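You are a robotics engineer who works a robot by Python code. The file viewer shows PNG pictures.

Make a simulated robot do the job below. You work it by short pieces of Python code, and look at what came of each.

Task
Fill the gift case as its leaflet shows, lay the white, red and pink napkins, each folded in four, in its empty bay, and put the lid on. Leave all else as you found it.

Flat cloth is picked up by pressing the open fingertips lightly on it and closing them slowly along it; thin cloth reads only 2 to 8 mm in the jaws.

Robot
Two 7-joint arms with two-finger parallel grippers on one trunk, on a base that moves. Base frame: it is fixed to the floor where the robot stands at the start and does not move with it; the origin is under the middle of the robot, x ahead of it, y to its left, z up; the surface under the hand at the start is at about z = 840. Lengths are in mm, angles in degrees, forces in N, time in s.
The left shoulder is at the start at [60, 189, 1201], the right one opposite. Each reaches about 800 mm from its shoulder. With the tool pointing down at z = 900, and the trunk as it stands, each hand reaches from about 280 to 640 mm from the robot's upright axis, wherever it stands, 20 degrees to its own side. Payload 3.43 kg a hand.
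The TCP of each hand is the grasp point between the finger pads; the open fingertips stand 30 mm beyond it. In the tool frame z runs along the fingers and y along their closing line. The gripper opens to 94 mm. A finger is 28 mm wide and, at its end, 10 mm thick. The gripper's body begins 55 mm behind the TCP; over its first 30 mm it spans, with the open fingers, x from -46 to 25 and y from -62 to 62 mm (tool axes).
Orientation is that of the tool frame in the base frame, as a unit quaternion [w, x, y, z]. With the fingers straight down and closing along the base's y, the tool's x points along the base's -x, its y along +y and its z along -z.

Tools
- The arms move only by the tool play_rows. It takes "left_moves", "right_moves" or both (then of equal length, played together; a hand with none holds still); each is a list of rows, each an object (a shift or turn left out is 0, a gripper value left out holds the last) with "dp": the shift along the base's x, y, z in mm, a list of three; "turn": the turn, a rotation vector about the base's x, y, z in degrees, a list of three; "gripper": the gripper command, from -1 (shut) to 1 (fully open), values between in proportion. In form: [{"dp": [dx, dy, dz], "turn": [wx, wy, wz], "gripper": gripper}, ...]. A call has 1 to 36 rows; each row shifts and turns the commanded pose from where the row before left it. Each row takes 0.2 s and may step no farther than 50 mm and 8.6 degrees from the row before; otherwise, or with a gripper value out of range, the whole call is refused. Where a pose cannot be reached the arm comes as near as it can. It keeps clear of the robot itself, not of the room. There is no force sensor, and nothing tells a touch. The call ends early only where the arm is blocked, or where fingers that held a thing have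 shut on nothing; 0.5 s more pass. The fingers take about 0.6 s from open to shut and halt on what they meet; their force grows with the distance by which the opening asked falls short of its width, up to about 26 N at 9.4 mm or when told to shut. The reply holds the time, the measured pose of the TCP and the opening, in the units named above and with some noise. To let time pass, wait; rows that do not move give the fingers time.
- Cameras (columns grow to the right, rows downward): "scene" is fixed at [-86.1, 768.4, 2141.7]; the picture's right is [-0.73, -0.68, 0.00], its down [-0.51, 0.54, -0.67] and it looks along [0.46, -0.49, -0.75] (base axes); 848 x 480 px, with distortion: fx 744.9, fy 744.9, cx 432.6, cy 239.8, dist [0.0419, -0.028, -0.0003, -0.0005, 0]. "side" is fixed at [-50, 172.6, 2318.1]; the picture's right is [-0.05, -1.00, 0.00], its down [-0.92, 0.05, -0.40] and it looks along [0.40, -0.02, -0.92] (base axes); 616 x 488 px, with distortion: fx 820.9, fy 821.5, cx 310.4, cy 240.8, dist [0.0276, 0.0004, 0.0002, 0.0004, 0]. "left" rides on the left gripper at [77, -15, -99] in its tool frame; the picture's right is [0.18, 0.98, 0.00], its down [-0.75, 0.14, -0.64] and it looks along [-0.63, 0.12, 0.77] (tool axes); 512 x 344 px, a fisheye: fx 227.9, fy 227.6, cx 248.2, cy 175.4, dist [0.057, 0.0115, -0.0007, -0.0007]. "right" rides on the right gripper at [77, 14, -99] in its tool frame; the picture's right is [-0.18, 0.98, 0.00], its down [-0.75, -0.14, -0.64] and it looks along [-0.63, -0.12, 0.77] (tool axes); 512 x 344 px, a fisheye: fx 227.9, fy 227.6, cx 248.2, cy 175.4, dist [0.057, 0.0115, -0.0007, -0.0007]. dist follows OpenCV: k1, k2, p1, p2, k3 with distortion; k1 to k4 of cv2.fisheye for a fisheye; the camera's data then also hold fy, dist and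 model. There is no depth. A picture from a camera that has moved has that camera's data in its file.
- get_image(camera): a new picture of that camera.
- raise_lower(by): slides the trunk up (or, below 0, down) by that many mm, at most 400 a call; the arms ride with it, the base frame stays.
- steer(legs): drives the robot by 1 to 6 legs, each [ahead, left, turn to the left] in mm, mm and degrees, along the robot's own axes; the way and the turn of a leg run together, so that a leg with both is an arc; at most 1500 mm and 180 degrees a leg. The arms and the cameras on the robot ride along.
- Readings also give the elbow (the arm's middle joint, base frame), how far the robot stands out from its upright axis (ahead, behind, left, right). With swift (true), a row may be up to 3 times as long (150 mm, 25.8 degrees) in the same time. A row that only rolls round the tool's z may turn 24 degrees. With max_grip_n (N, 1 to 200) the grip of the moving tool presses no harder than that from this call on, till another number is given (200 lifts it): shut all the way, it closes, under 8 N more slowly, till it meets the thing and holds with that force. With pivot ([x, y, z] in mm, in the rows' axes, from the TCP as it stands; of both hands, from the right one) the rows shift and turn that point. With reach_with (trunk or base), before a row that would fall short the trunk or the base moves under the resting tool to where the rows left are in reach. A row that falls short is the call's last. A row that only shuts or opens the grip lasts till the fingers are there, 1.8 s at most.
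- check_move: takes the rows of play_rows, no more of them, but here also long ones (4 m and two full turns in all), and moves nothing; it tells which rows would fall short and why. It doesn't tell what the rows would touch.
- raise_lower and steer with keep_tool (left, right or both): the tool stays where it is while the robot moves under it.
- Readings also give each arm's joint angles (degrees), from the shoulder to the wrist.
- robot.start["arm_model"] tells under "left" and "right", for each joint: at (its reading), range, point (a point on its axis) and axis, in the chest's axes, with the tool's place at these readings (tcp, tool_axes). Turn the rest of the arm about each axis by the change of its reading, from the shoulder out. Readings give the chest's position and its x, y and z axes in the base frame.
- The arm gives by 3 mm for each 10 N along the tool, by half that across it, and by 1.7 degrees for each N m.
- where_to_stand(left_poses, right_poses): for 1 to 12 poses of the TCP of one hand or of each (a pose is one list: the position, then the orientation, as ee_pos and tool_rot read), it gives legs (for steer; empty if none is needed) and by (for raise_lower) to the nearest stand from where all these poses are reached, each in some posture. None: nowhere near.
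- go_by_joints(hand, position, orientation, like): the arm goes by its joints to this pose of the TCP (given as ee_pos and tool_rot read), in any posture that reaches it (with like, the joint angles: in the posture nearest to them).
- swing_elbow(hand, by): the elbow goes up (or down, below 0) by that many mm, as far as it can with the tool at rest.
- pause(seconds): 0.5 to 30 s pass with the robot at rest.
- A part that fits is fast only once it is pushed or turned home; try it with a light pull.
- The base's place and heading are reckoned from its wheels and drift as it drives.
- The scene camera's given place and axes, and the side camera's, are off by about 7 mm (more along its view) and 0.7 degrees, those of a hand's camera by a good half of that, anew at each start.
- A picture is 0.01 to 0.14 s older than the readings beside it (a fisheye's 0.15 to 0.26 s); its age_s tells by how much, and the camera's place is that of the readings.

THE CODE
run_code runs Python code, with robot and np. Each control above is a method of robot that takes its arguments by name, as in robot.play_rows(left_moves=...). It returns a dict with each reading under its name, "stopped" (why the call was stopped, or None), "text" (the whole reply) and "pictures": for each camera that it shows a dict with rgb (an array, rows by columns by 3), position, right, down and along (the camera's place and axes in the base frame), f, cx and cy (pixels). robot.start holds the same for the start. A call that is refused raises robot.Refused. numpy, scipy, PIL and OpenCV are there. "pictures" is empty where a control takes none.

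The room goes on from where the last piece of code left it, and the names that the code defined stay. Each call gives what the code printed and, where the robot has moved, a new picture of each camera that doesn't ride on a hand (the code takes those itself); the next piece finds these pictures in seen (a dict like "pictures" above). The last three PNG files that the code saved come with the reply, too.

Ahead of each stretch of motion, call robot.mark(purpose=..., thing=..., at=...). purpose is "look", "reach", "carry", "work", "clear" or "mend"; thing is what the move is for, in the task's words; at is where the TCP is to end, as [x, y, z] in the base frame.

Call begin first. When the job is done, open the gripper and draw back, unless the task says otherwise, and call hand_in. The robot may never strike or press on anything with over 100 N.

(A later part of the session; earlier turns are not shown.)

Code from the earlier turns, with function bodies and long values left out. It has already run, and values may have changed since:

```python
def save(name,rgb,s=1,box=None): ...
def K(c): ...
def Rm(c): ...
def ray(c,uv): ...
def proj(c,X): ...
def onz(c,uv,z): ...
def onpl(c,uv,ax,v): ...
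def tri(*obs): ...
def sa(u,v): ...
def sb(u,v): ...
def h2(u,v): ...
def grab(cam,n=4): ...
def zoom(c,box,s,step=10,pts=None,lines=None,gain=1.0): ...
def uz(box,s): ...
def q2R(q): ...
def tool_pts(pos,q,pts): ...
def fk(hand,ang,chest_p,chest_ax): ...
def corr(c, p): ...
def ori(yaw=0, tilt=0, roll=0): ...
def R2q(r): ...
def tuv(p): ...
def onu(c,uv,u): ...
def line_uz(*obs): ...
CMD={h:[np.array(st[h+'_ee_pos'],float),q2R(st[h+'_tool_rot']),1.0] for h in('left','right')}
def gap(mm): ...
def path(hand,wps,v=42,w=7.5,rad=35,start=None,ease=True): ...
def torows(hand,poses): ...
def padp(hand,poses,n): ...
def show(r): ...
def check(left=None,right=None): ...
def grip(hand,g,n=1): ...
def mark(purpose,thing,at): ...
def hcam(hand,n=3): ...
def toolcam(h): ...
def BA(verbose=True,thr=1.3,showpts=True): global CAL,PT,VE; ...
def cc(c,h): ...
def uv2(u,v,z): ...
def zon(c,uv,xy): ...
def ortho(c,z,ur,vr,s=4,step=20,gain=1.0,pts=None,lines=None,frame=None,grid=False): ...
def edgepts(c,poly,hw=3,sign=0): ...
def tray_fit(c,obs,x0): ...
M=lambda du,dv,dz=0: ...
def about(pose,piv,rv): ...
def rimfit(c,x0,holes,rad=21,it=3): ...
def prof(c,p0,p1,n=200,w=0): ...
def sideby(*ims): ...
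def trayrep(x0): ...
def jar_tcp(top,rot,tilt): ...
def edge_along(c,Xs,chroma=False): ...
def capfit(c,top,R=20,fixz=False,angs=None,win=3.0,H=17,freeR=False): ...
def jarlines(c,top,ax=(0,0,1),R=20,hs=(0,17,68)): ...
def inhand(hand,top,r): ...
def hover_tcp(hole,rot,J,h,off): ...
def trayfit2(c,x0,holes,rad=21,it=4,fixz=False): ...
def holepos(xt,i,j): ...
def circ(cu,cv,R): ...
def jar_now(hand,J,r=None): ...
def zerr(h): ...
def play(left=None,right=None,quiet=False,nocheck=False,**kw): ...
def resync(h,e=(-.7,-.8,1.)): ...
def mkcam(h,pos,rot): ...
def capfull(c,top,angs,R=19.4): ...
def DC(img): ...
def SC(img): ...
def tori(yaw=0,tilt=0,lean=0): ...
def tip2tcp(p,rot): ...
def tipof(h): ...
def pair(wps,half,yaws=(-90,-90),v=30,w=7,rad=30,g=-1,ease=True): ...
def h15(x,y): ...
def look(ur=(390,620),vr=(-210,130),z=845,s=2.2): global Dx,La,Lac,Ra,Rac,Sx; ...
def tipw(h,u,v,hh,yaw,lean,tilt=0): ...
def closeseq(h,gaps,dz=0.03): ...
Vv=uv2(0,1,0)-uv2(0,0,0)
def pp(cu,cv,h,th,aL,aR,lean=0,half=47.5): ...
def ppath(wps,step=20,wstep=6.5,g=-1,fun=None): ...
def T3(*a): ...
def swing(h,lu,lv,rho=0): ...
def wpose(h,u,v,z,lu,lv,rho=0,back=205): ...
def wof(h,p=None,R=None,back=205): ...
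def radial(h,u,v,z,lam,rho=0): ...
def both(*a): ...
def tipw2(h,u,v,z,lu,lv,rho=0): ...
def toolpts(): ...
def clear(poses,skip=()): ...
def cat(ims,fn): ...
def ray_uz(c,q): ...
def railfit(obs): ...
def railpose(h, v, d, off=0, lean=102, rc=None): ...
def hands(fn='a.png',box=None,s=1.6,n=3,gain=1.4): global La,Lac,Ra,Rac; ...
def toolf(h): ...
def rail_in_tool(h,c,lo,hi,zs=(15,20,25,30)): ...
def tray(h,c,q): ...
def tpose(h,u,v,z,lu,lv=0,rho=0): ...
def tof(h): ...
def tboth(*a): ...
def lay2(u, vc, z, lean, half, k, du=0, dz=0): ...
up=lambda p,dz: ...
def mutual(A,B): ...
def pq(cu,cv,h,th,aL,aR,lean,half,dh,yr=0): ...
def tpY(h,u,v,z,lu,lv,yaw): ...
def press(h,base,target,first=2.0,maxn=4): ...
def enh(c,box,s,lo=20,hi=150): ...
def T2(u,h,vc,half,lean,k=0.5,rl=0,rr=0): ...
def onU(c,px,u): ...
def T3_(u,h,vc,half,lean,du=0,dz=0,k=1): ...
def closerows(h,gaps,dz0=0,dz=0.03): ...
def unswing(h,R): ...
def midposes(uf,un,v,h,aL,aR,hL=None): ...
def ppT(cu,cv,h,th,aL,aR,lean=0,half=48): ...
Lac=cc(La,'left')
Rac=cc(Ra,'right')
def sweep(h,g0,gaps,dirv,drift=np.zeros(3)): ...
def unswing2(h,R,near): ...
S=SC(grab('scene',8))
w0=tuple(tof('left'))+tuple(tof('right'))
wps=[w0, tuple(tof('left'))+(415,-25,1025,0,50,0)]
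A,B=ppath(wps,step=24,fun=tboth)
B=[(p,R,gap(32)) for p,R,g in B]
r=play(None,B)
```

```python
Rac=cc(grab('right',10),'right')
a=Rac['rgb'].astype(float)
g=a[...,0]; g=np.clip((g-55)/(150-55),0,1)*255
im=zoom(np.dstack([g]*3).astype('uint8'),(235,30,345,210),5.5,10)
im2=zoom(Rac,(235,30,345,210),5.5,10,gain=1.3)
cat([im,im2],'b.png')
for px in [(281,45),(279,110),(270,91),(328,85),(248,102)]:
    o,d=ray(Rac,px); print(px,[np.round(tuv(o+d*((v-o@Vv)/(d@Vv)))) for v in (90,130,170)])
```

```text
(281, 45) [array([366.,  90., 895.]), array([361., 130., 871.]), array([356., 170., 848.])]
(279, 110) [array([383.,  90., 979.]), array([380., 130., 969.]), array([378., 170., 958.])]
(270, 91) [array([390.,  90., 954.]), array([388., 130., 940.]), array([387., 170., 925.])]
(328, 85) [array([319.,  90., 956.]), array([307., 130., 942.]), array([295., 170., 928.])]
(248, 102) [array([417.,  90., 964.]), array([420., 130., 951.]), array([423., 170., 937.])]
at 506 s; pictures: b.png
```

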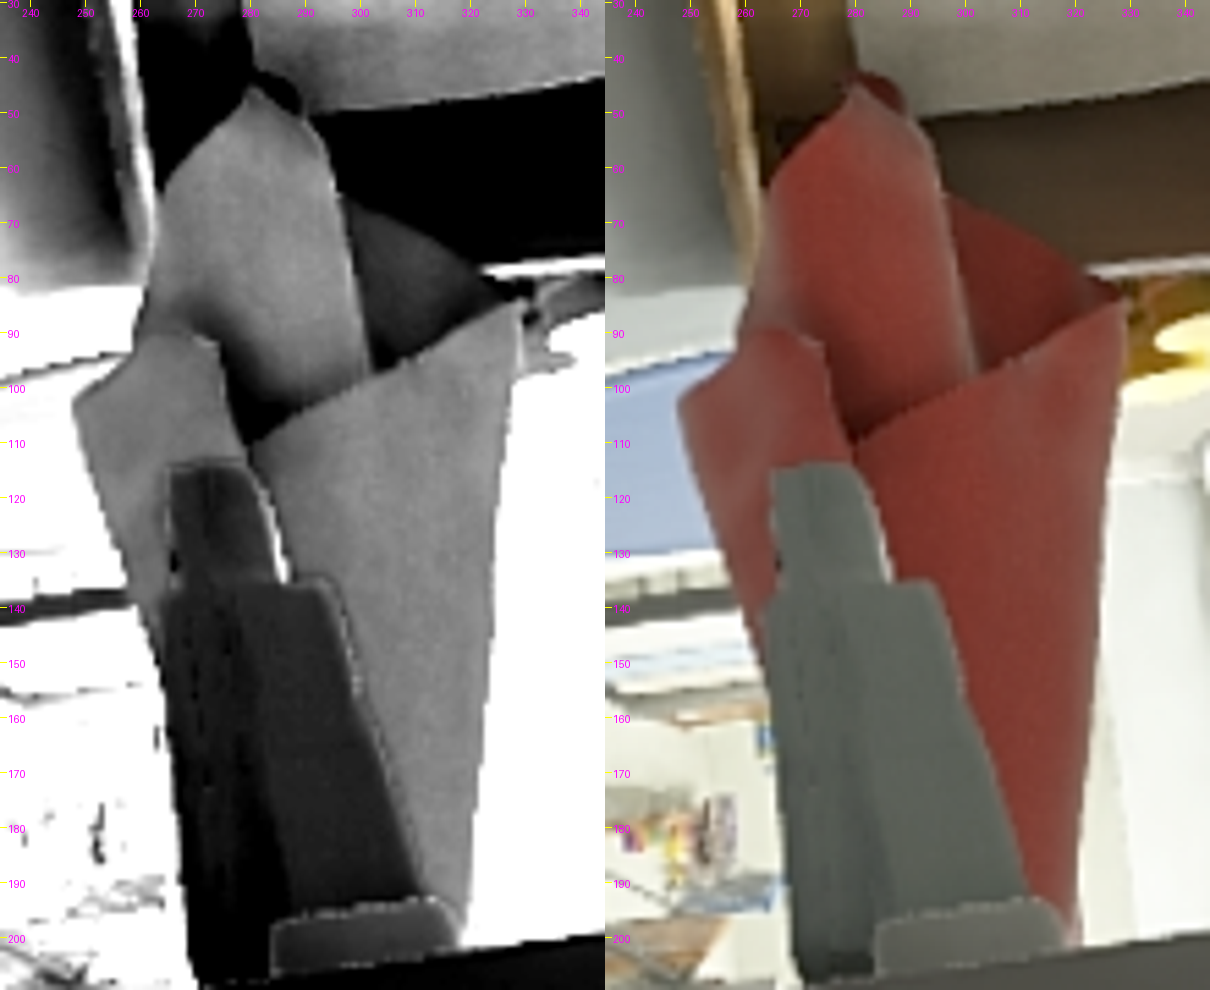

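```python
w0=tuple(tof('left'))+tuple(tof('right'))
wps=[w0,
 (420,105,1208,24,-5,0, 415,-90,1020,0,28,0),
 (488,30,1190,24,-8,0, 420,-170,1000,2,4,0),
 (500,45,1145,20,-7,0, 425,-178,995,3,0,0),
 (502,140,1045,13,-2,0, 450,-150,990,3,0,0),
 (503,235,945,8,0,0, 485,-80,985,3,0,0),
 (503,285,895,6,0,0, 500,-20,985,3,0,0)]
A,B=ppath(wps,step=24,fun=tboth)
B=[(p,R,gap(32)) for p,R,g in B]
print(len(A),check(A,B)); print(mutual(A,B)); print(clear(A),clear(B))
```

```text
28 every row is in reach
[187, 193, 198, 202, 202, 189, 173, 151, 135, 131, 135, 143, 153, 163, 174, 184, 194, 203, 209, 213, 215, 217, 218, 219, 218, 216, 211, 210]
{'shelf': (16, 12), 'leaflet': (18, 11), 'wshelf': (102, 27), 'wall': (335, 8), 'case': (74, 26), 'jars': (71, 27), 'table': (53, 27)} {'shelf': (13, 27), 'leaflet': (20, 27), 'wshelf': (372, 27), 'wall': (66, 8), 'case': (114, 25), 'jars': (215, 27), 'table': (144, 27)}
at 506 s; pictures: scene, side
```

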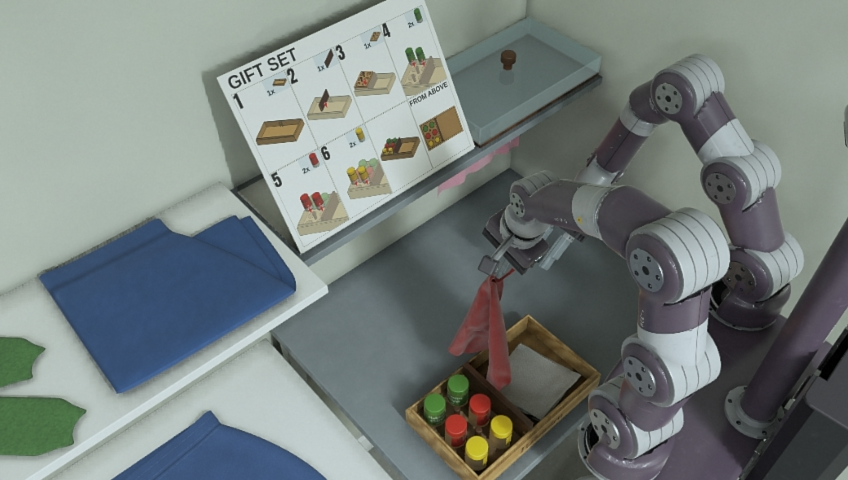

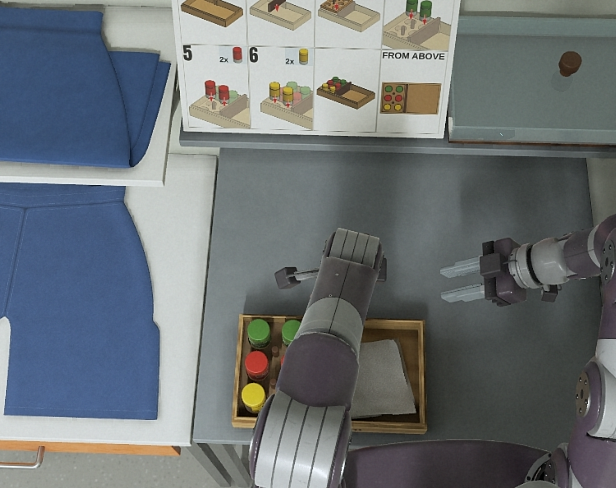

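```python
wps=[w0,
 (420,105,1208,24,-5,0, 415,-90,1020,0,28,0),
 (482,30,1190,28,-8,0, 420,-170,1000,2,4,0),
 (492,45,1145,28,-7,0, 425,-178,995,3,0,0),
 (502,140,1045,21,-2,0, 450,-150,988,4,0,0),
 (505,235,945,12,0,0, 480,-80,980,6,0,0),
 (505,285,895,8,0,0, 495,-25,975,8,0,0)]
A,B=ppath(wps,step=24,fun=tboth)
B=[(p,R,gap(32)) for p,R,g in B]
t=check(A,B); print(len(A),t); print(mutual(A,B)); ca,cb=clear(A),clear(B); print(ca,cb)
if 'every row' in t and min(ca['shelf'][0],cb['shelf'][0],ca['leaflet'][0],cb['leaflet'][0])>=24:
    mark('mend','red napkin',A[-1][0])
    r=play(A,B,max_grip_n=25)
    S=SC(grab('scene',4)); D=DC(grab('side',4))
    cat([zoom(S,(300,180,560,400),3.2,20,gain=1.3),zoom(D,(220,160,460,360),3.5,20,gain=1.3)],'b.png')
    hands('a.png')
```

```text
28 every row is in reach
[187, 193, 198, 202, 202, 189, 172, 149, 135, 133, 137, 145, 154, 165, 175, 186, 195, 202, 208, 212, 215, 217, 218, 219, 219, 218, 215, 214]
{'shelf': (37, 12), 'leaflet': (40, 11), 'wshelf': (103, 27), 'wall': (335, 8), 'case': (76, 26), 'jars': (69, 27), 'table': (52, 27)} {'shelf': (41, 27), 'leaflet': (46, 27), 'wshelf': (377, 27), 'wall': (66, 8), 'case': (103, 26), 'jars': (209, 27), 'table': (132, 27)}
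left [525.2 237.4 924.4] err [ 0.2 -0.1 -0.3] [ 0.1 -0.  -0.1] gap 1.8 J [6.6, 48.4, 14.3, 88.4, 4.5, 21.0, -106.0] elb [334.0, 221.0, 1349.0]
right [ 486.4  -70.6 1004.9] err [-0.  -0.4  0.2] [-0.   0.3  0. ] gap 32.0 J [-16.9, 40.6, 1.9, 104.0, -6.8, 26.4, -61.9] elb [285.9, -120.1, 1416.1]
t 512.4 chest [2.7, 0.6, 1201.3] stopped None
at 512 s; pictures: scene, side, b.png, a.png
```

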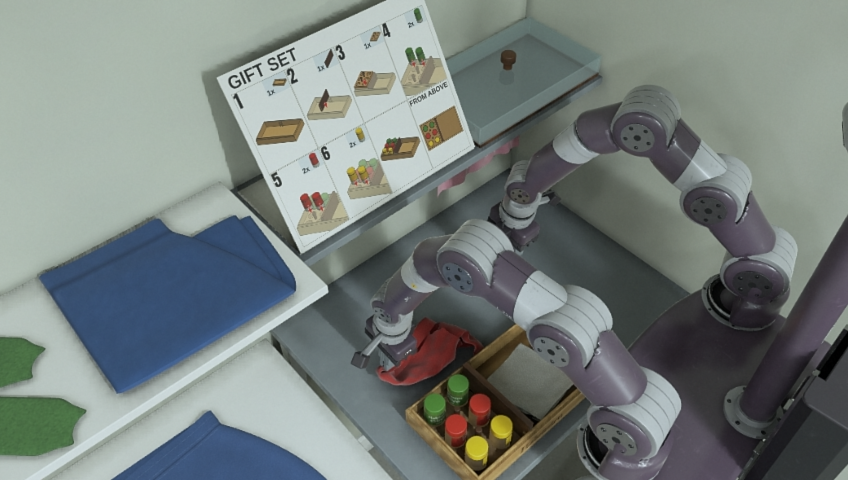

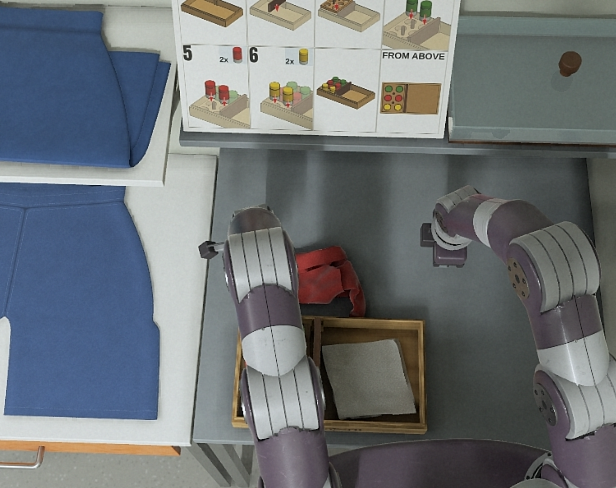

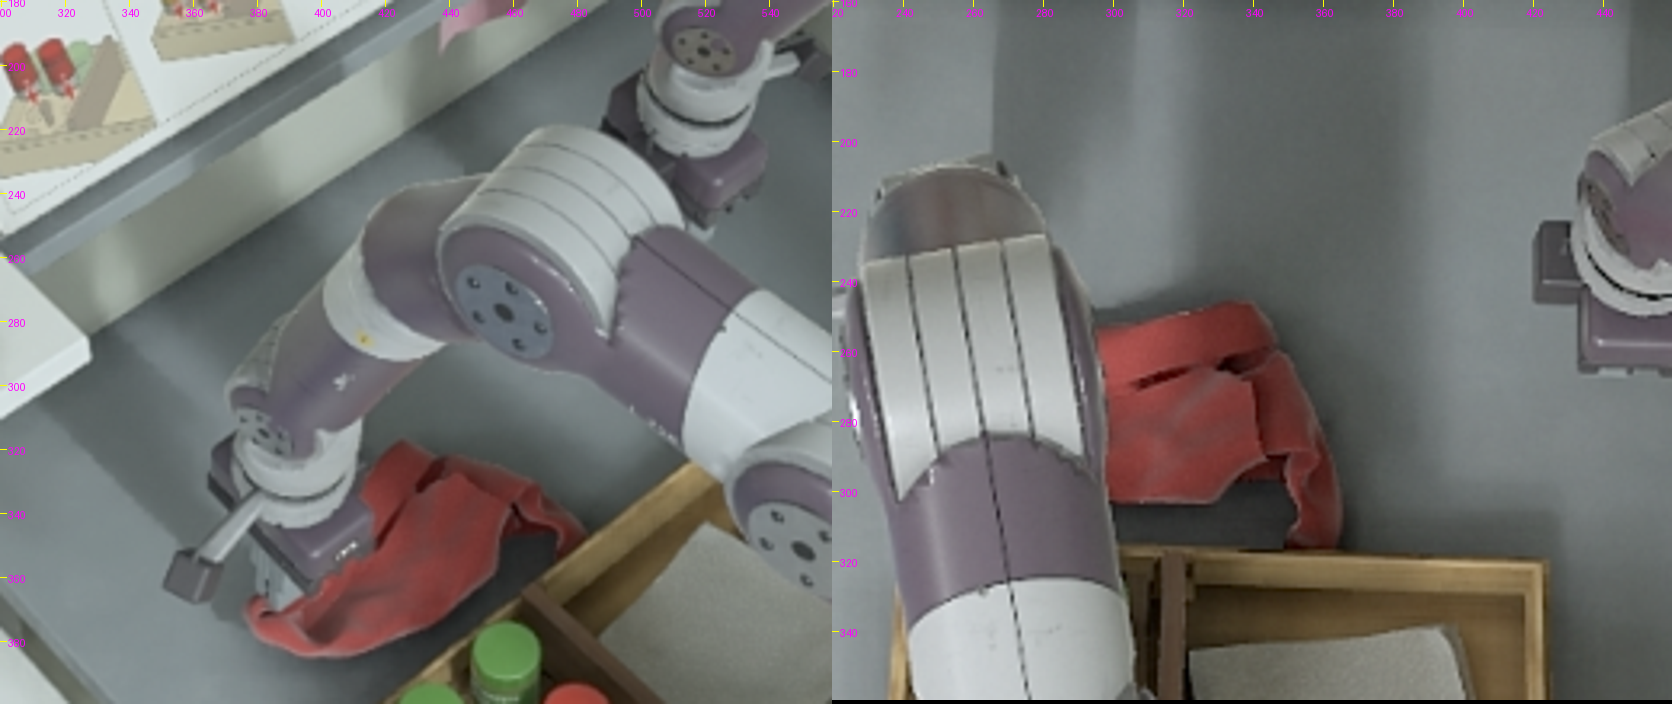

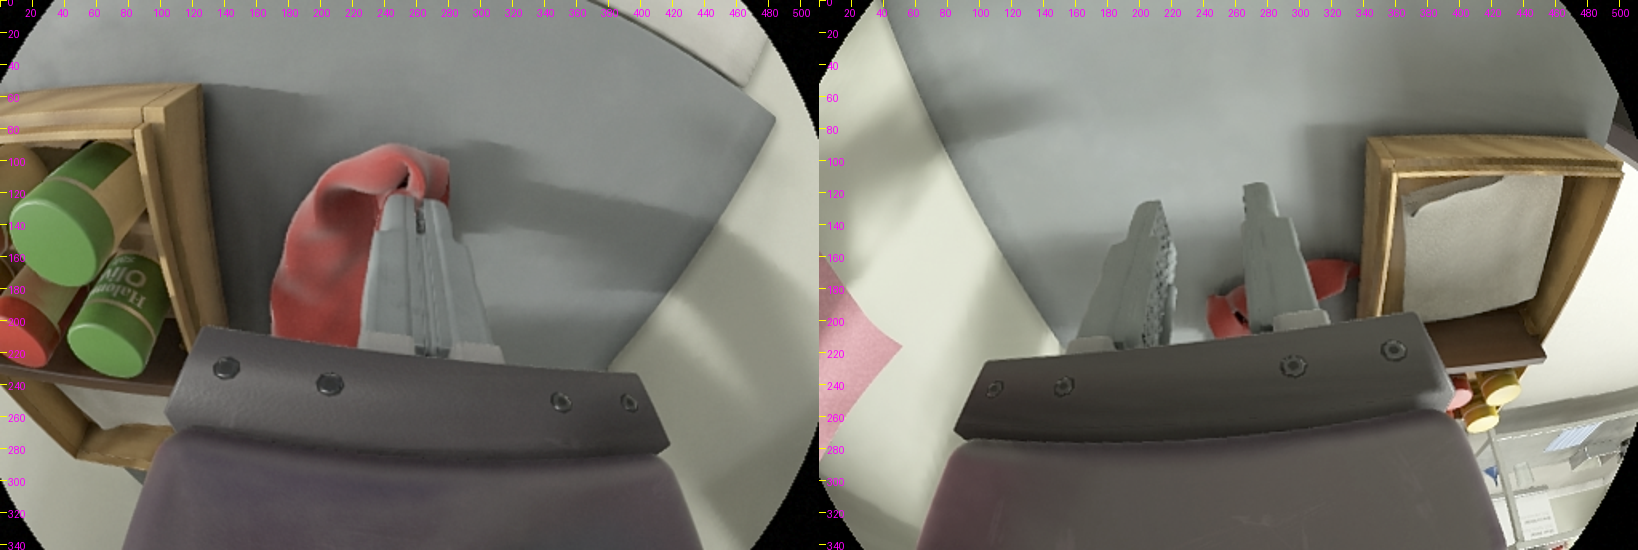

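```python
print(tuv(onz(D,(338,266),850)),tuv(onz(D,(346,258),850)),tuv(onz(D,(341,290),848)))
B=path('right',[tpose('right',500,125,945,4,0,0)+(gap(30),)],v=30)
A=[tuple(CMD['left'])]
print(check(None,B),mutual(A,B),clear(B))
mark('reach','red napkin',B[-1][0]); r=play(None,B)
hands('a.png')
cat([ortho(Rac,850,(400,590),(40,230),s=5,gain=1.2),ortho(DC(grab('side',6)),850,(400,590),(40,230),s=5,gain=1.2)],'b.png')
```

```text
[516.8 147.4 850. ] [533.7 132.4 850. ] [469.  140.8 848. ]
every row is in reach [200, 175, 151, 125, 101, 76, 66] {'shelf': (20, 6), 'leaflet': (28, 5), 'wshelf': (228, 6), 'wall': (235, 0), 'case': (87, 6), 'jars': (100, 6), 'table': (103, 6)}
left [525.3 237.6 924.4] err [ 0.3  0.1 -0.3] [-0.  -0.  -0.1] gap 1.8 J [6.6, 48.4, 14.3, 88.4, 4.4, 20.9, -106.0] elb [334.0, 221.0, 1349.0]
right [506.9  79.3 975.2] err [-0.4  0.8  0.3] [-0.3  0.1 -0.2] gap 29.0 J [-32.0, 59.2, -3.0, 77.3, -3.8, 43.5, -49.8] elb [304.0, -35.9, 1342.1]
t 514.4 chest [2.8, 1.2, 1201.2] stopped None
at 514 s; pictures: scene, side, a.png, b.png
```

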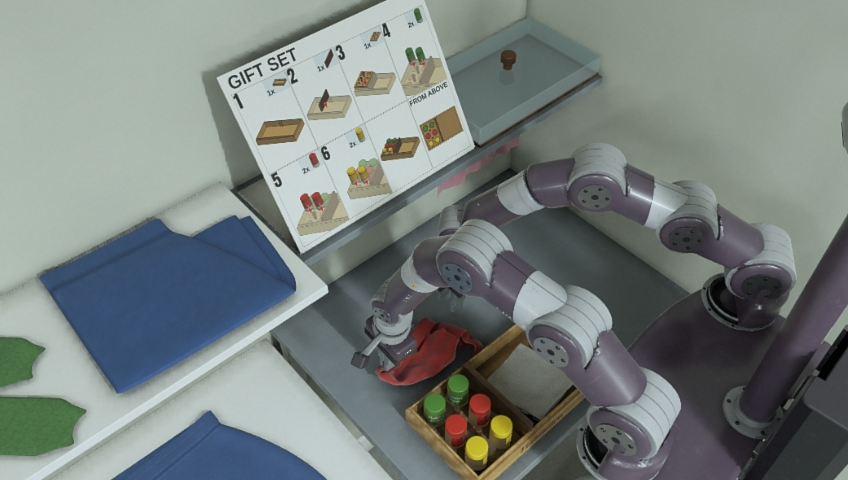

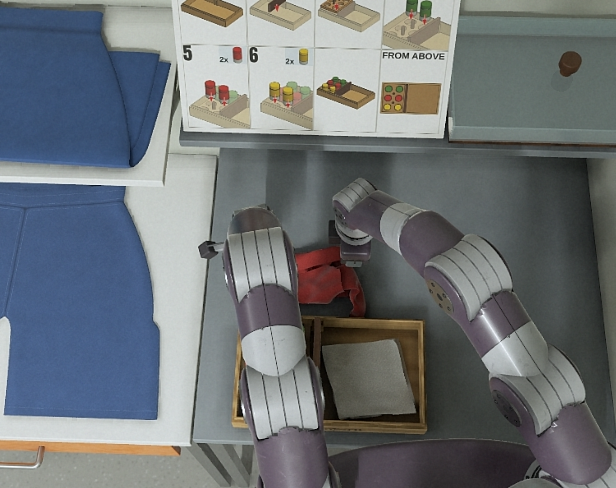

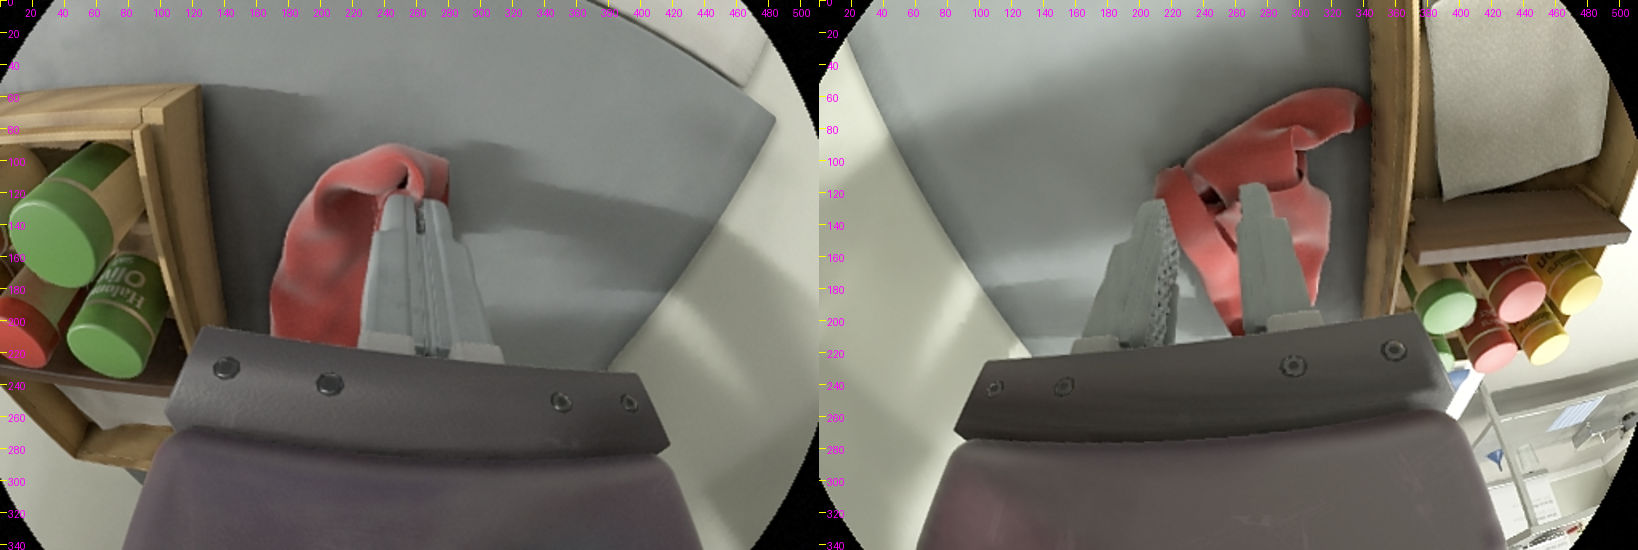

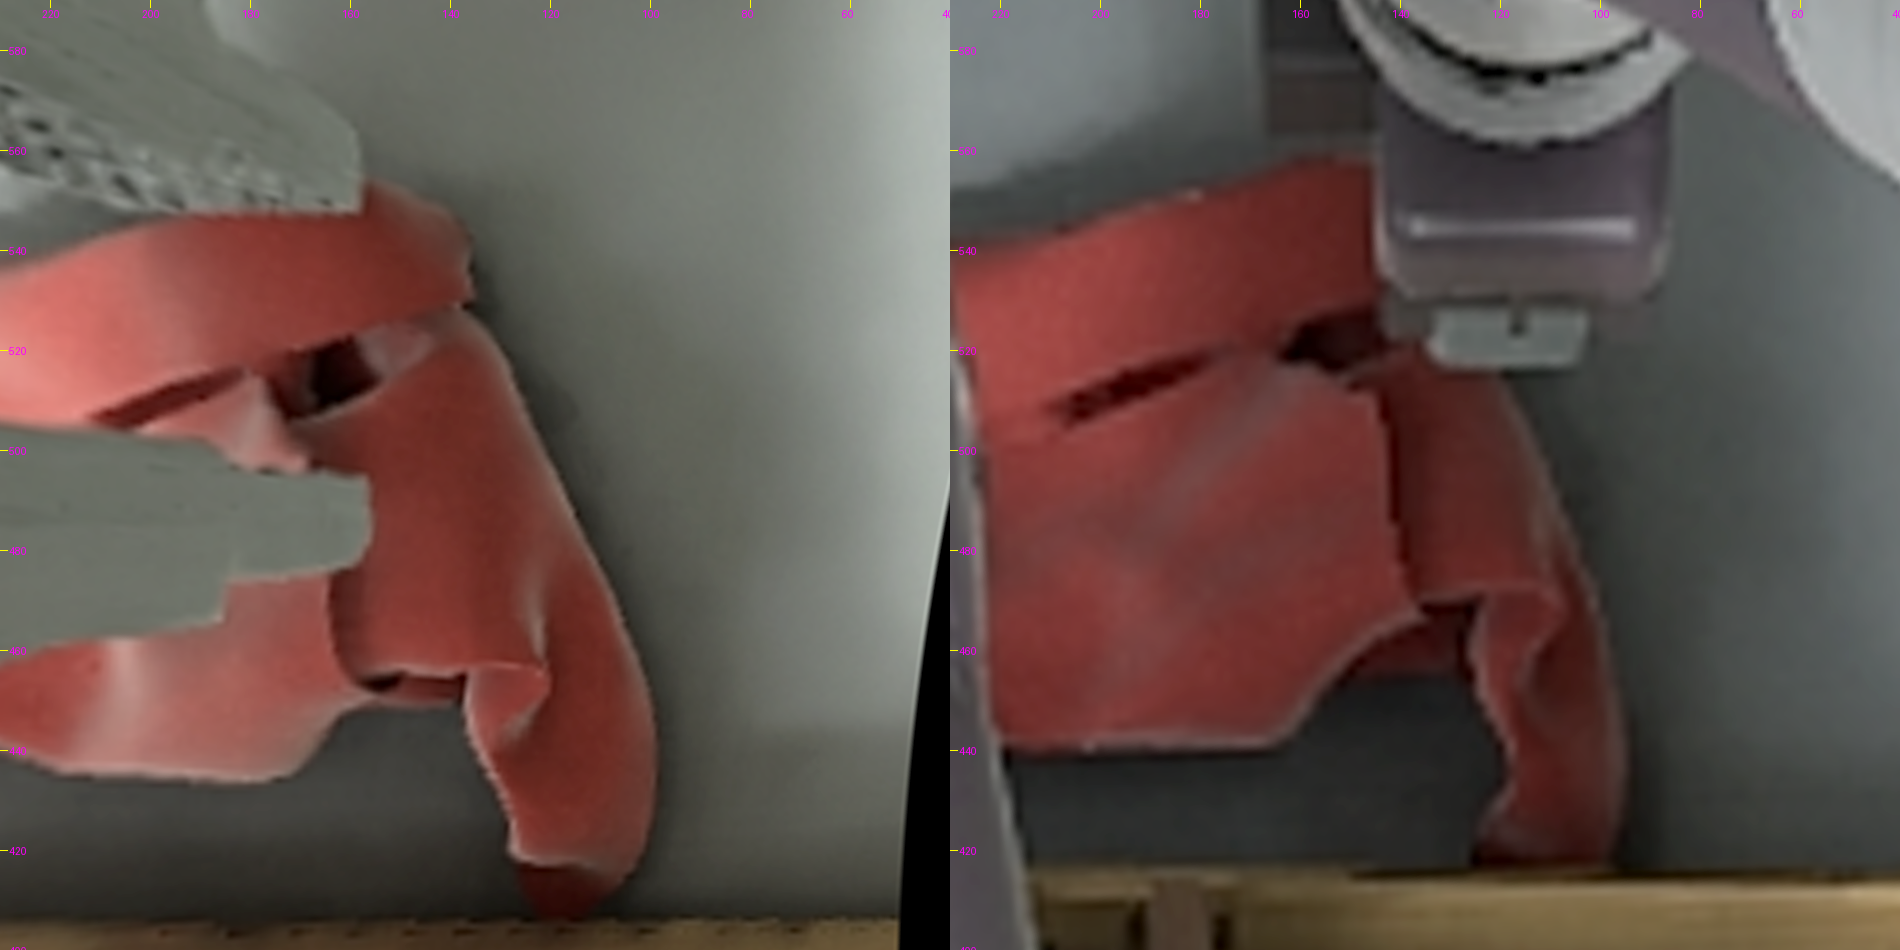

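```python
w0=tuple(tof('left'))+tuple(tof('right'))
wps=[w0,(505,305,895,8,-6,0, 484,163,893,0,0,14)]
A,B=ppath(wps,step=18,fun=tboth)
B=[(p,R,gap(30)) for p,R,g in B]
t=check(A,B); print(len(A),t); print(mutual(A,B)); ca,cb=clear(A),clear(B); print(ca,cb)
if 'every row' in t and min(mutual(A,B))>=30 and cb['shelf'][0]>18:
    mark('reach','red napkin',B[-1][0])
    r=play(A,B,max_grip_n=25)
    R1=Rac
    hands('a.png')
    cat([ortho(Rac,865,(420,570),(80,230),s=6,gain=1.2),ortho(R1,865,(420,570),(80,230),s=6,gain=1.2)],'b.png')
```

```text
6 every row is in reach
[65, 62, 59, 54, 52, 52]
{'shelf': (64, 2), 'leaflet': (77, 1), 'wshelf': (84, 5), 'wall': (581, 0), 'case': (76, 0), 'jars': (69, 1), 'table': (50, 5)} {'shelf': (21, 0), 'leaflet': (31, 0), 'wshelf': (205, 5), 'wall': (373, 0), 'case': (52, 5), 'jars': (66, 5), 'table': (53, 5)}
left [527.4 260.5 924.1] err [ 0.2 -0.  -0.4] [ 0.2  0.1 -0.1] gap 1.8 J [12.0, 49.9, 14.2, 85.0, 18.1, 26.0, -123.5] elb [332.9, 247.0, 1342.0]
right [496.7 118.  922.2] err [-0.3  0.4 -0.8] [-0.2  0.1 -0.1] gap 29.0 J [-35.2, 70.3, -3.7, 65.9, -0.1, 47.5, -63.3] elb [313.0, -10.9, 1286.1]
t 516.1 chest [2.8, 1.5, 1201.2] stopped None
at 516 s; pictures: scene, side, a.png, b.png
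```

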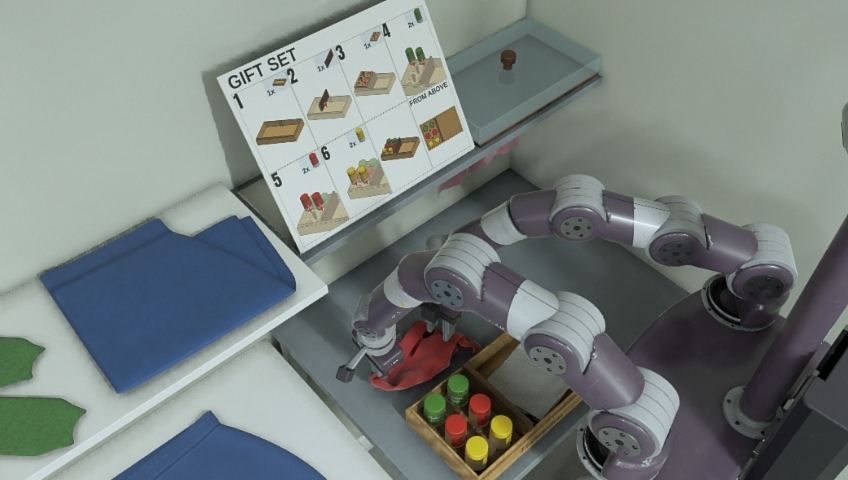

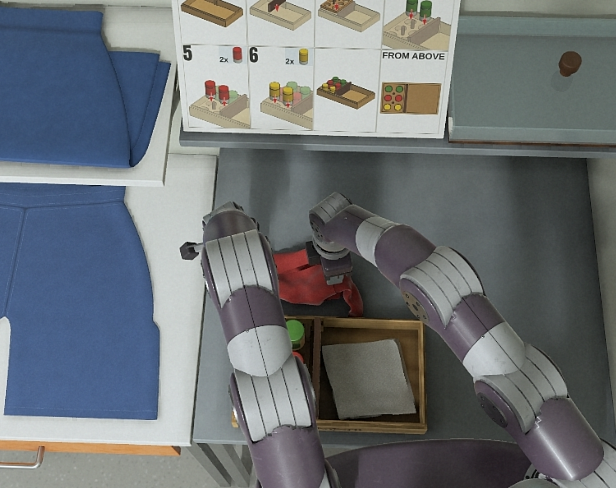

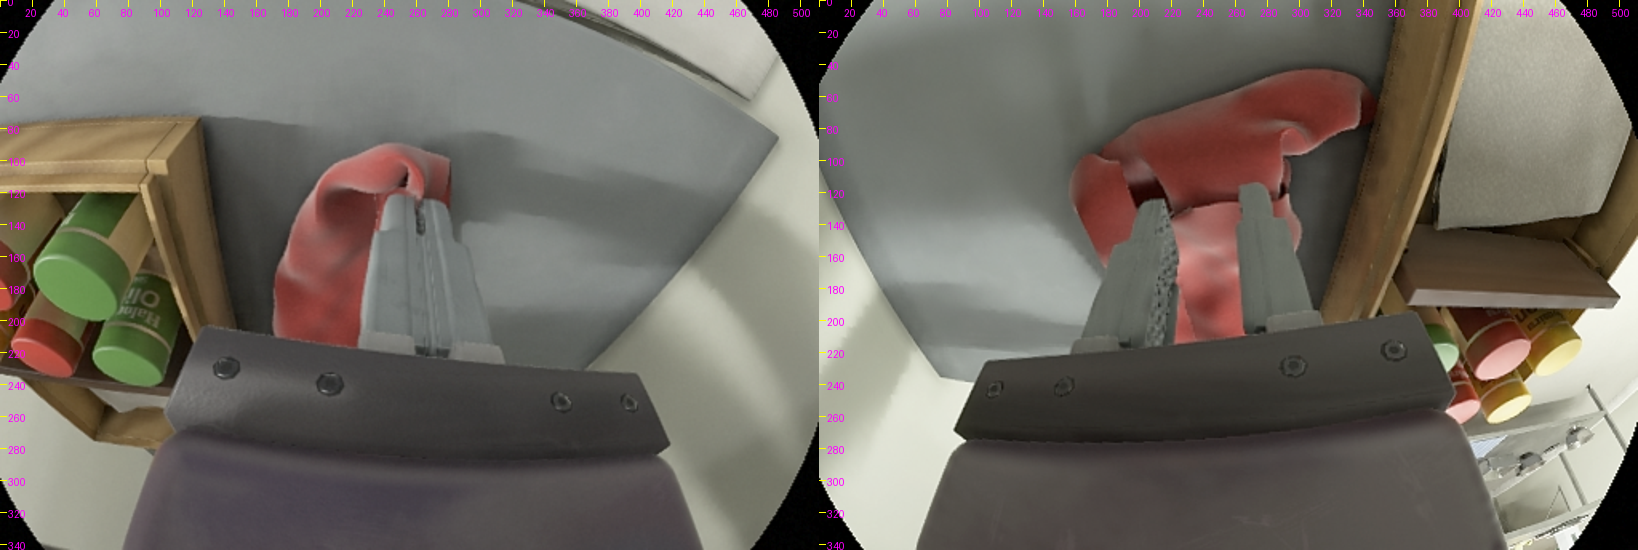

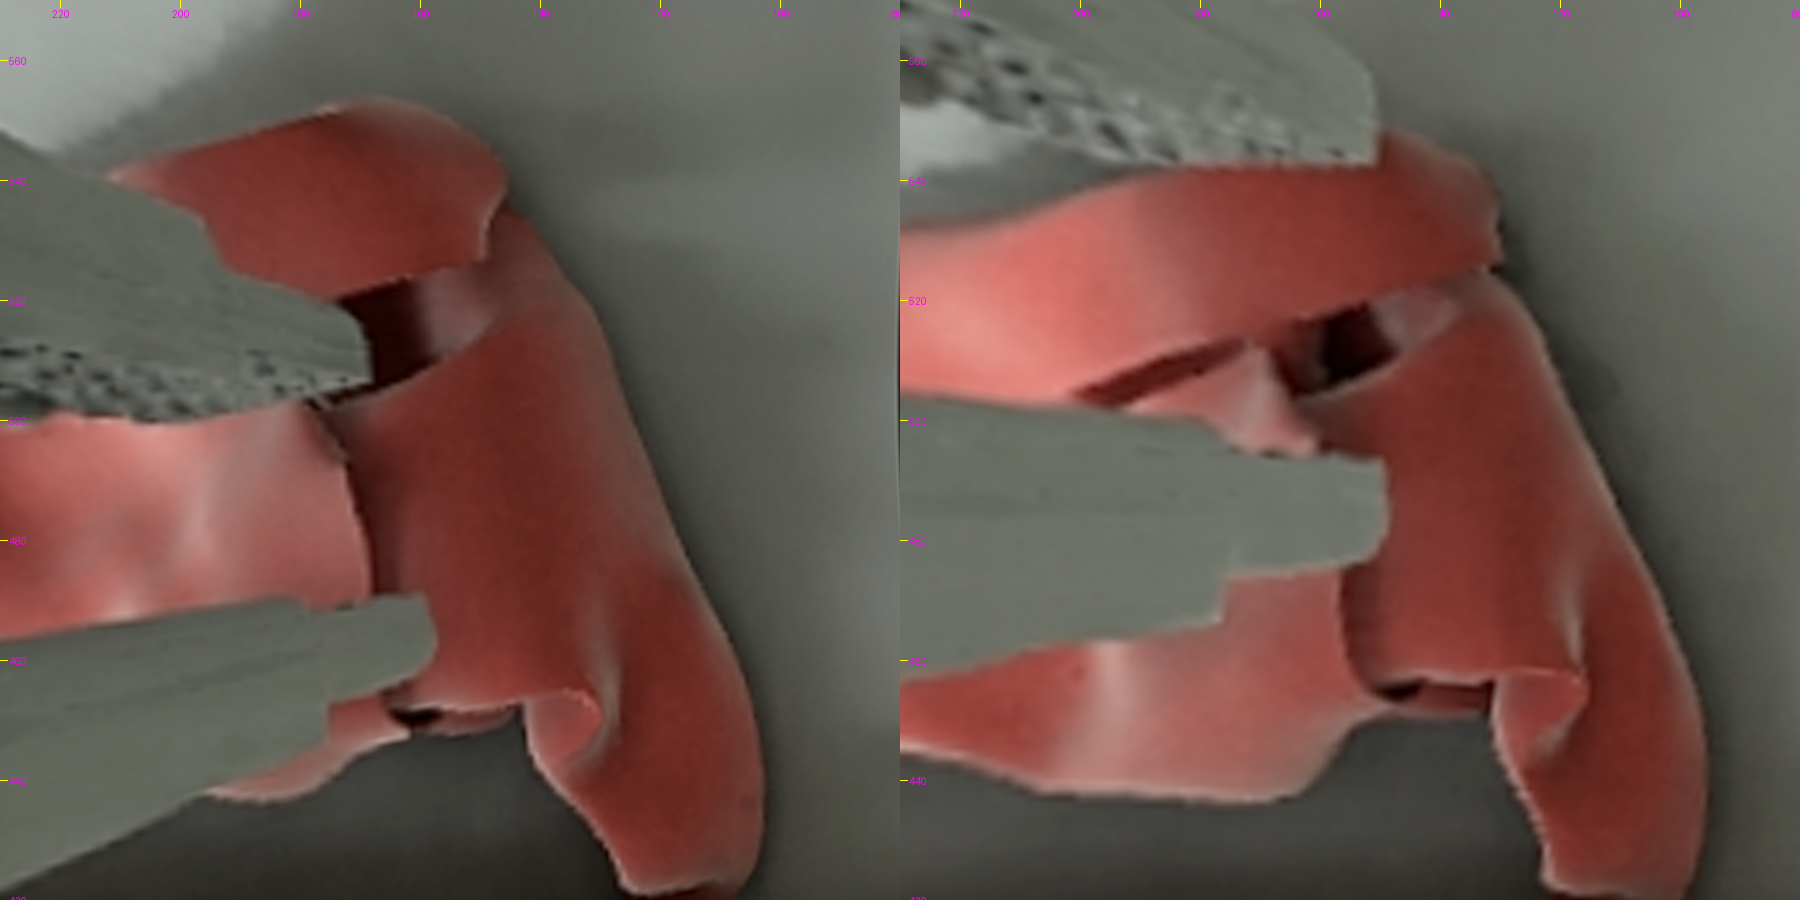

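```python
B=path('right',[tpose('right',480,179,882,0,0,14)+(gap(29),),tpose('right',480,180,852,0,0,14)+(gap(29),)],v=16,rad=10)
A=[tuple(CMD['left'])]
t=check(None,B); print(t,mutual(A,B),clear(B))
if 'every row' in t and min(mutual(A,B))>=25:
    mark('reach','red napkin',B[-1][0]); r=play(None,B,max_grip_n=25)
    print(zerr('right'))
    hands('a.png')
    cat([ortho(Rac,850,(420,570),(100,250),s=6,gain=1.2)],'b.png')
```

```text
every row is in reach [47, 41, 39, 39, 39] {'shelf': (67, 0), 'leaflet': (81, 0), 'wshelf': (198, 1), 'wall': (410, 0), 'case': (44, 4), 'jars': (28, 4), 'table': (12, 4)}
left [527.4 260.6 924.1] err [ 0.2  0.1 -0.4] [ 0.2  0.1 -0.1] gap 1.8 J [12.0, 49.9, 14.2, 85.0, 18.1, 26.0, -123.5] elb [332.9, 247.0, 1342.0]
right [494.1 135.9 881.6] err [-0.5  1.  -0.4] [-0.2  0.1 -0.1] gap 29.0 J [-36.8, 77.8, -3.9, 58.6, -0.1, 47.5, -61.6] elb [314.2, 1.0, 1246.1]
t 517.5 chest [2.8, 1.7, 1201.2] stopped None
-0.39999999999997726
at 518 s; pictures: scene, side, a.png, b.png
```

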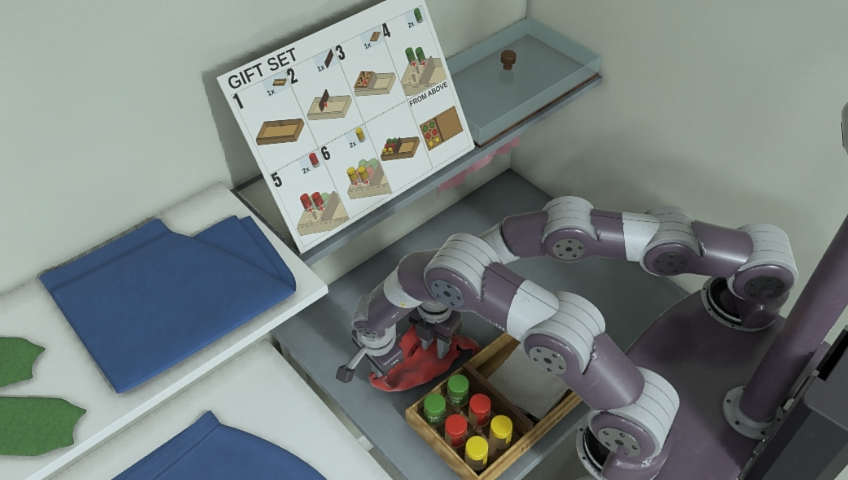

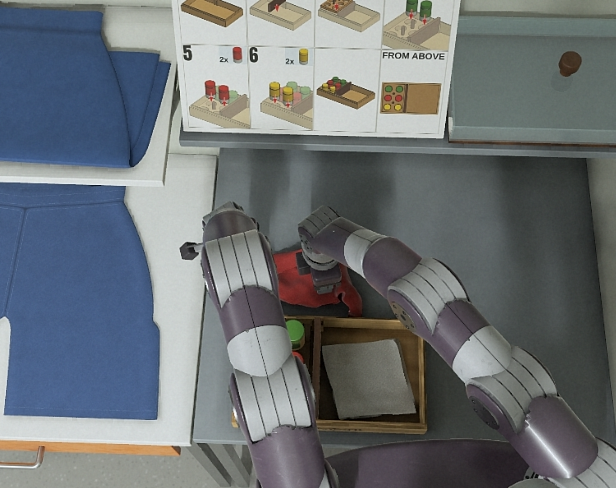

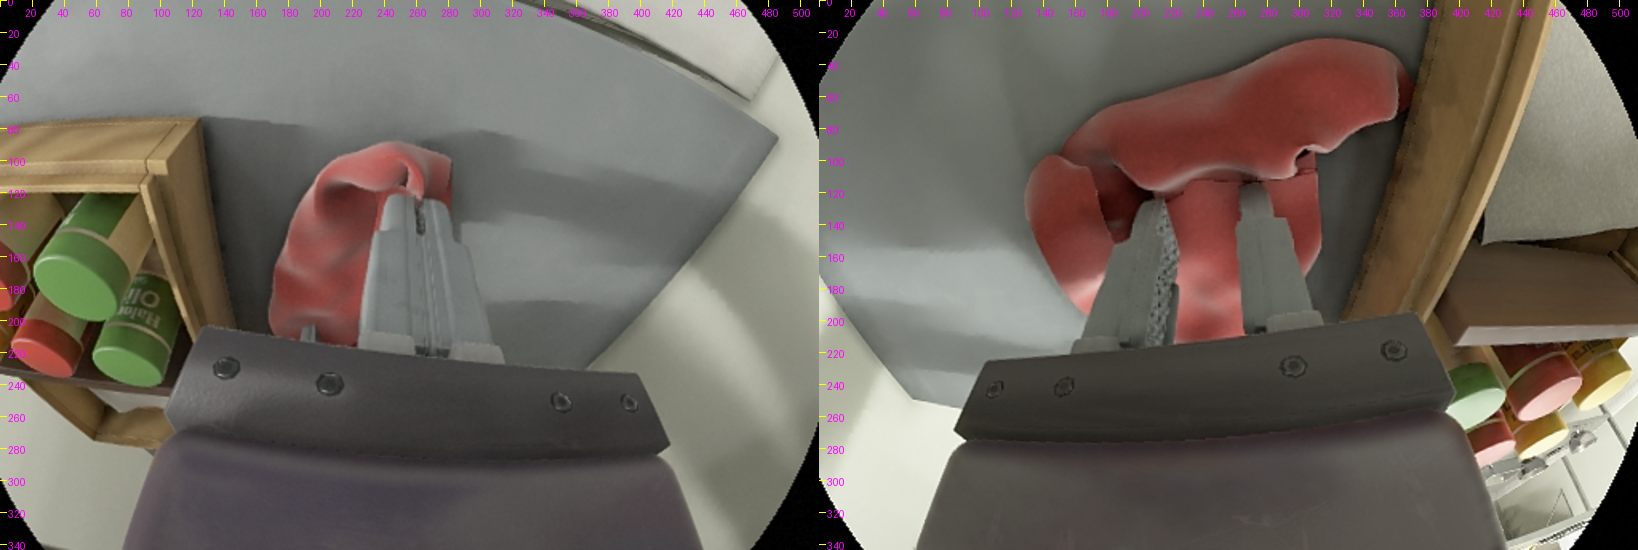

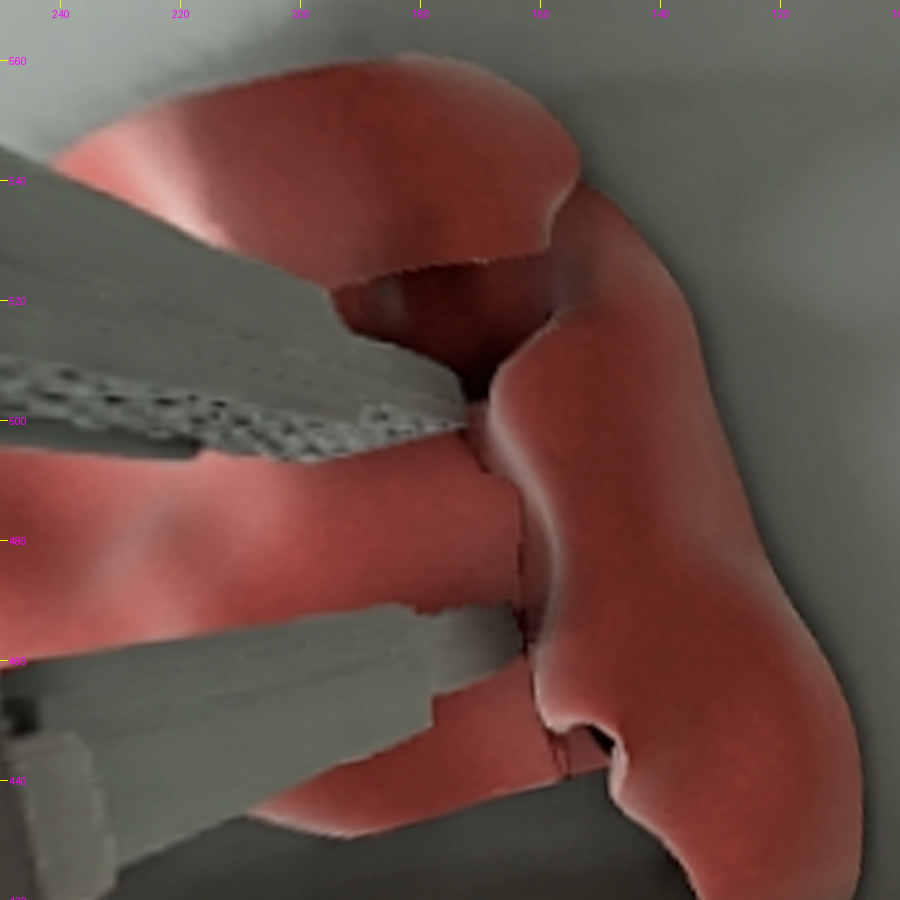

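```python
mark('reach','red napkin',CMD['right'][0]+np.array([0,0,-8]))
press('right',-0.3,1.2,first=5.0,maxn=4)
hands('a.png')
zoom(Rac,(160,70,330,200),6,10,gain=1.2).save('b.png'); print(tof('right'))
```

```text
right cmd 877.0 rep 877.0 over 0.3
right cmd 875.2 rep 875.7 over 0.8
right cmd 874.7 rep 875.1 over 0.66
right cmd 874.1 rep 874.8 over 0.98
[480.  180.  844.1   0.    0.   14. ]
at 520 s; pictures: scene, side, a.png, b.png
```

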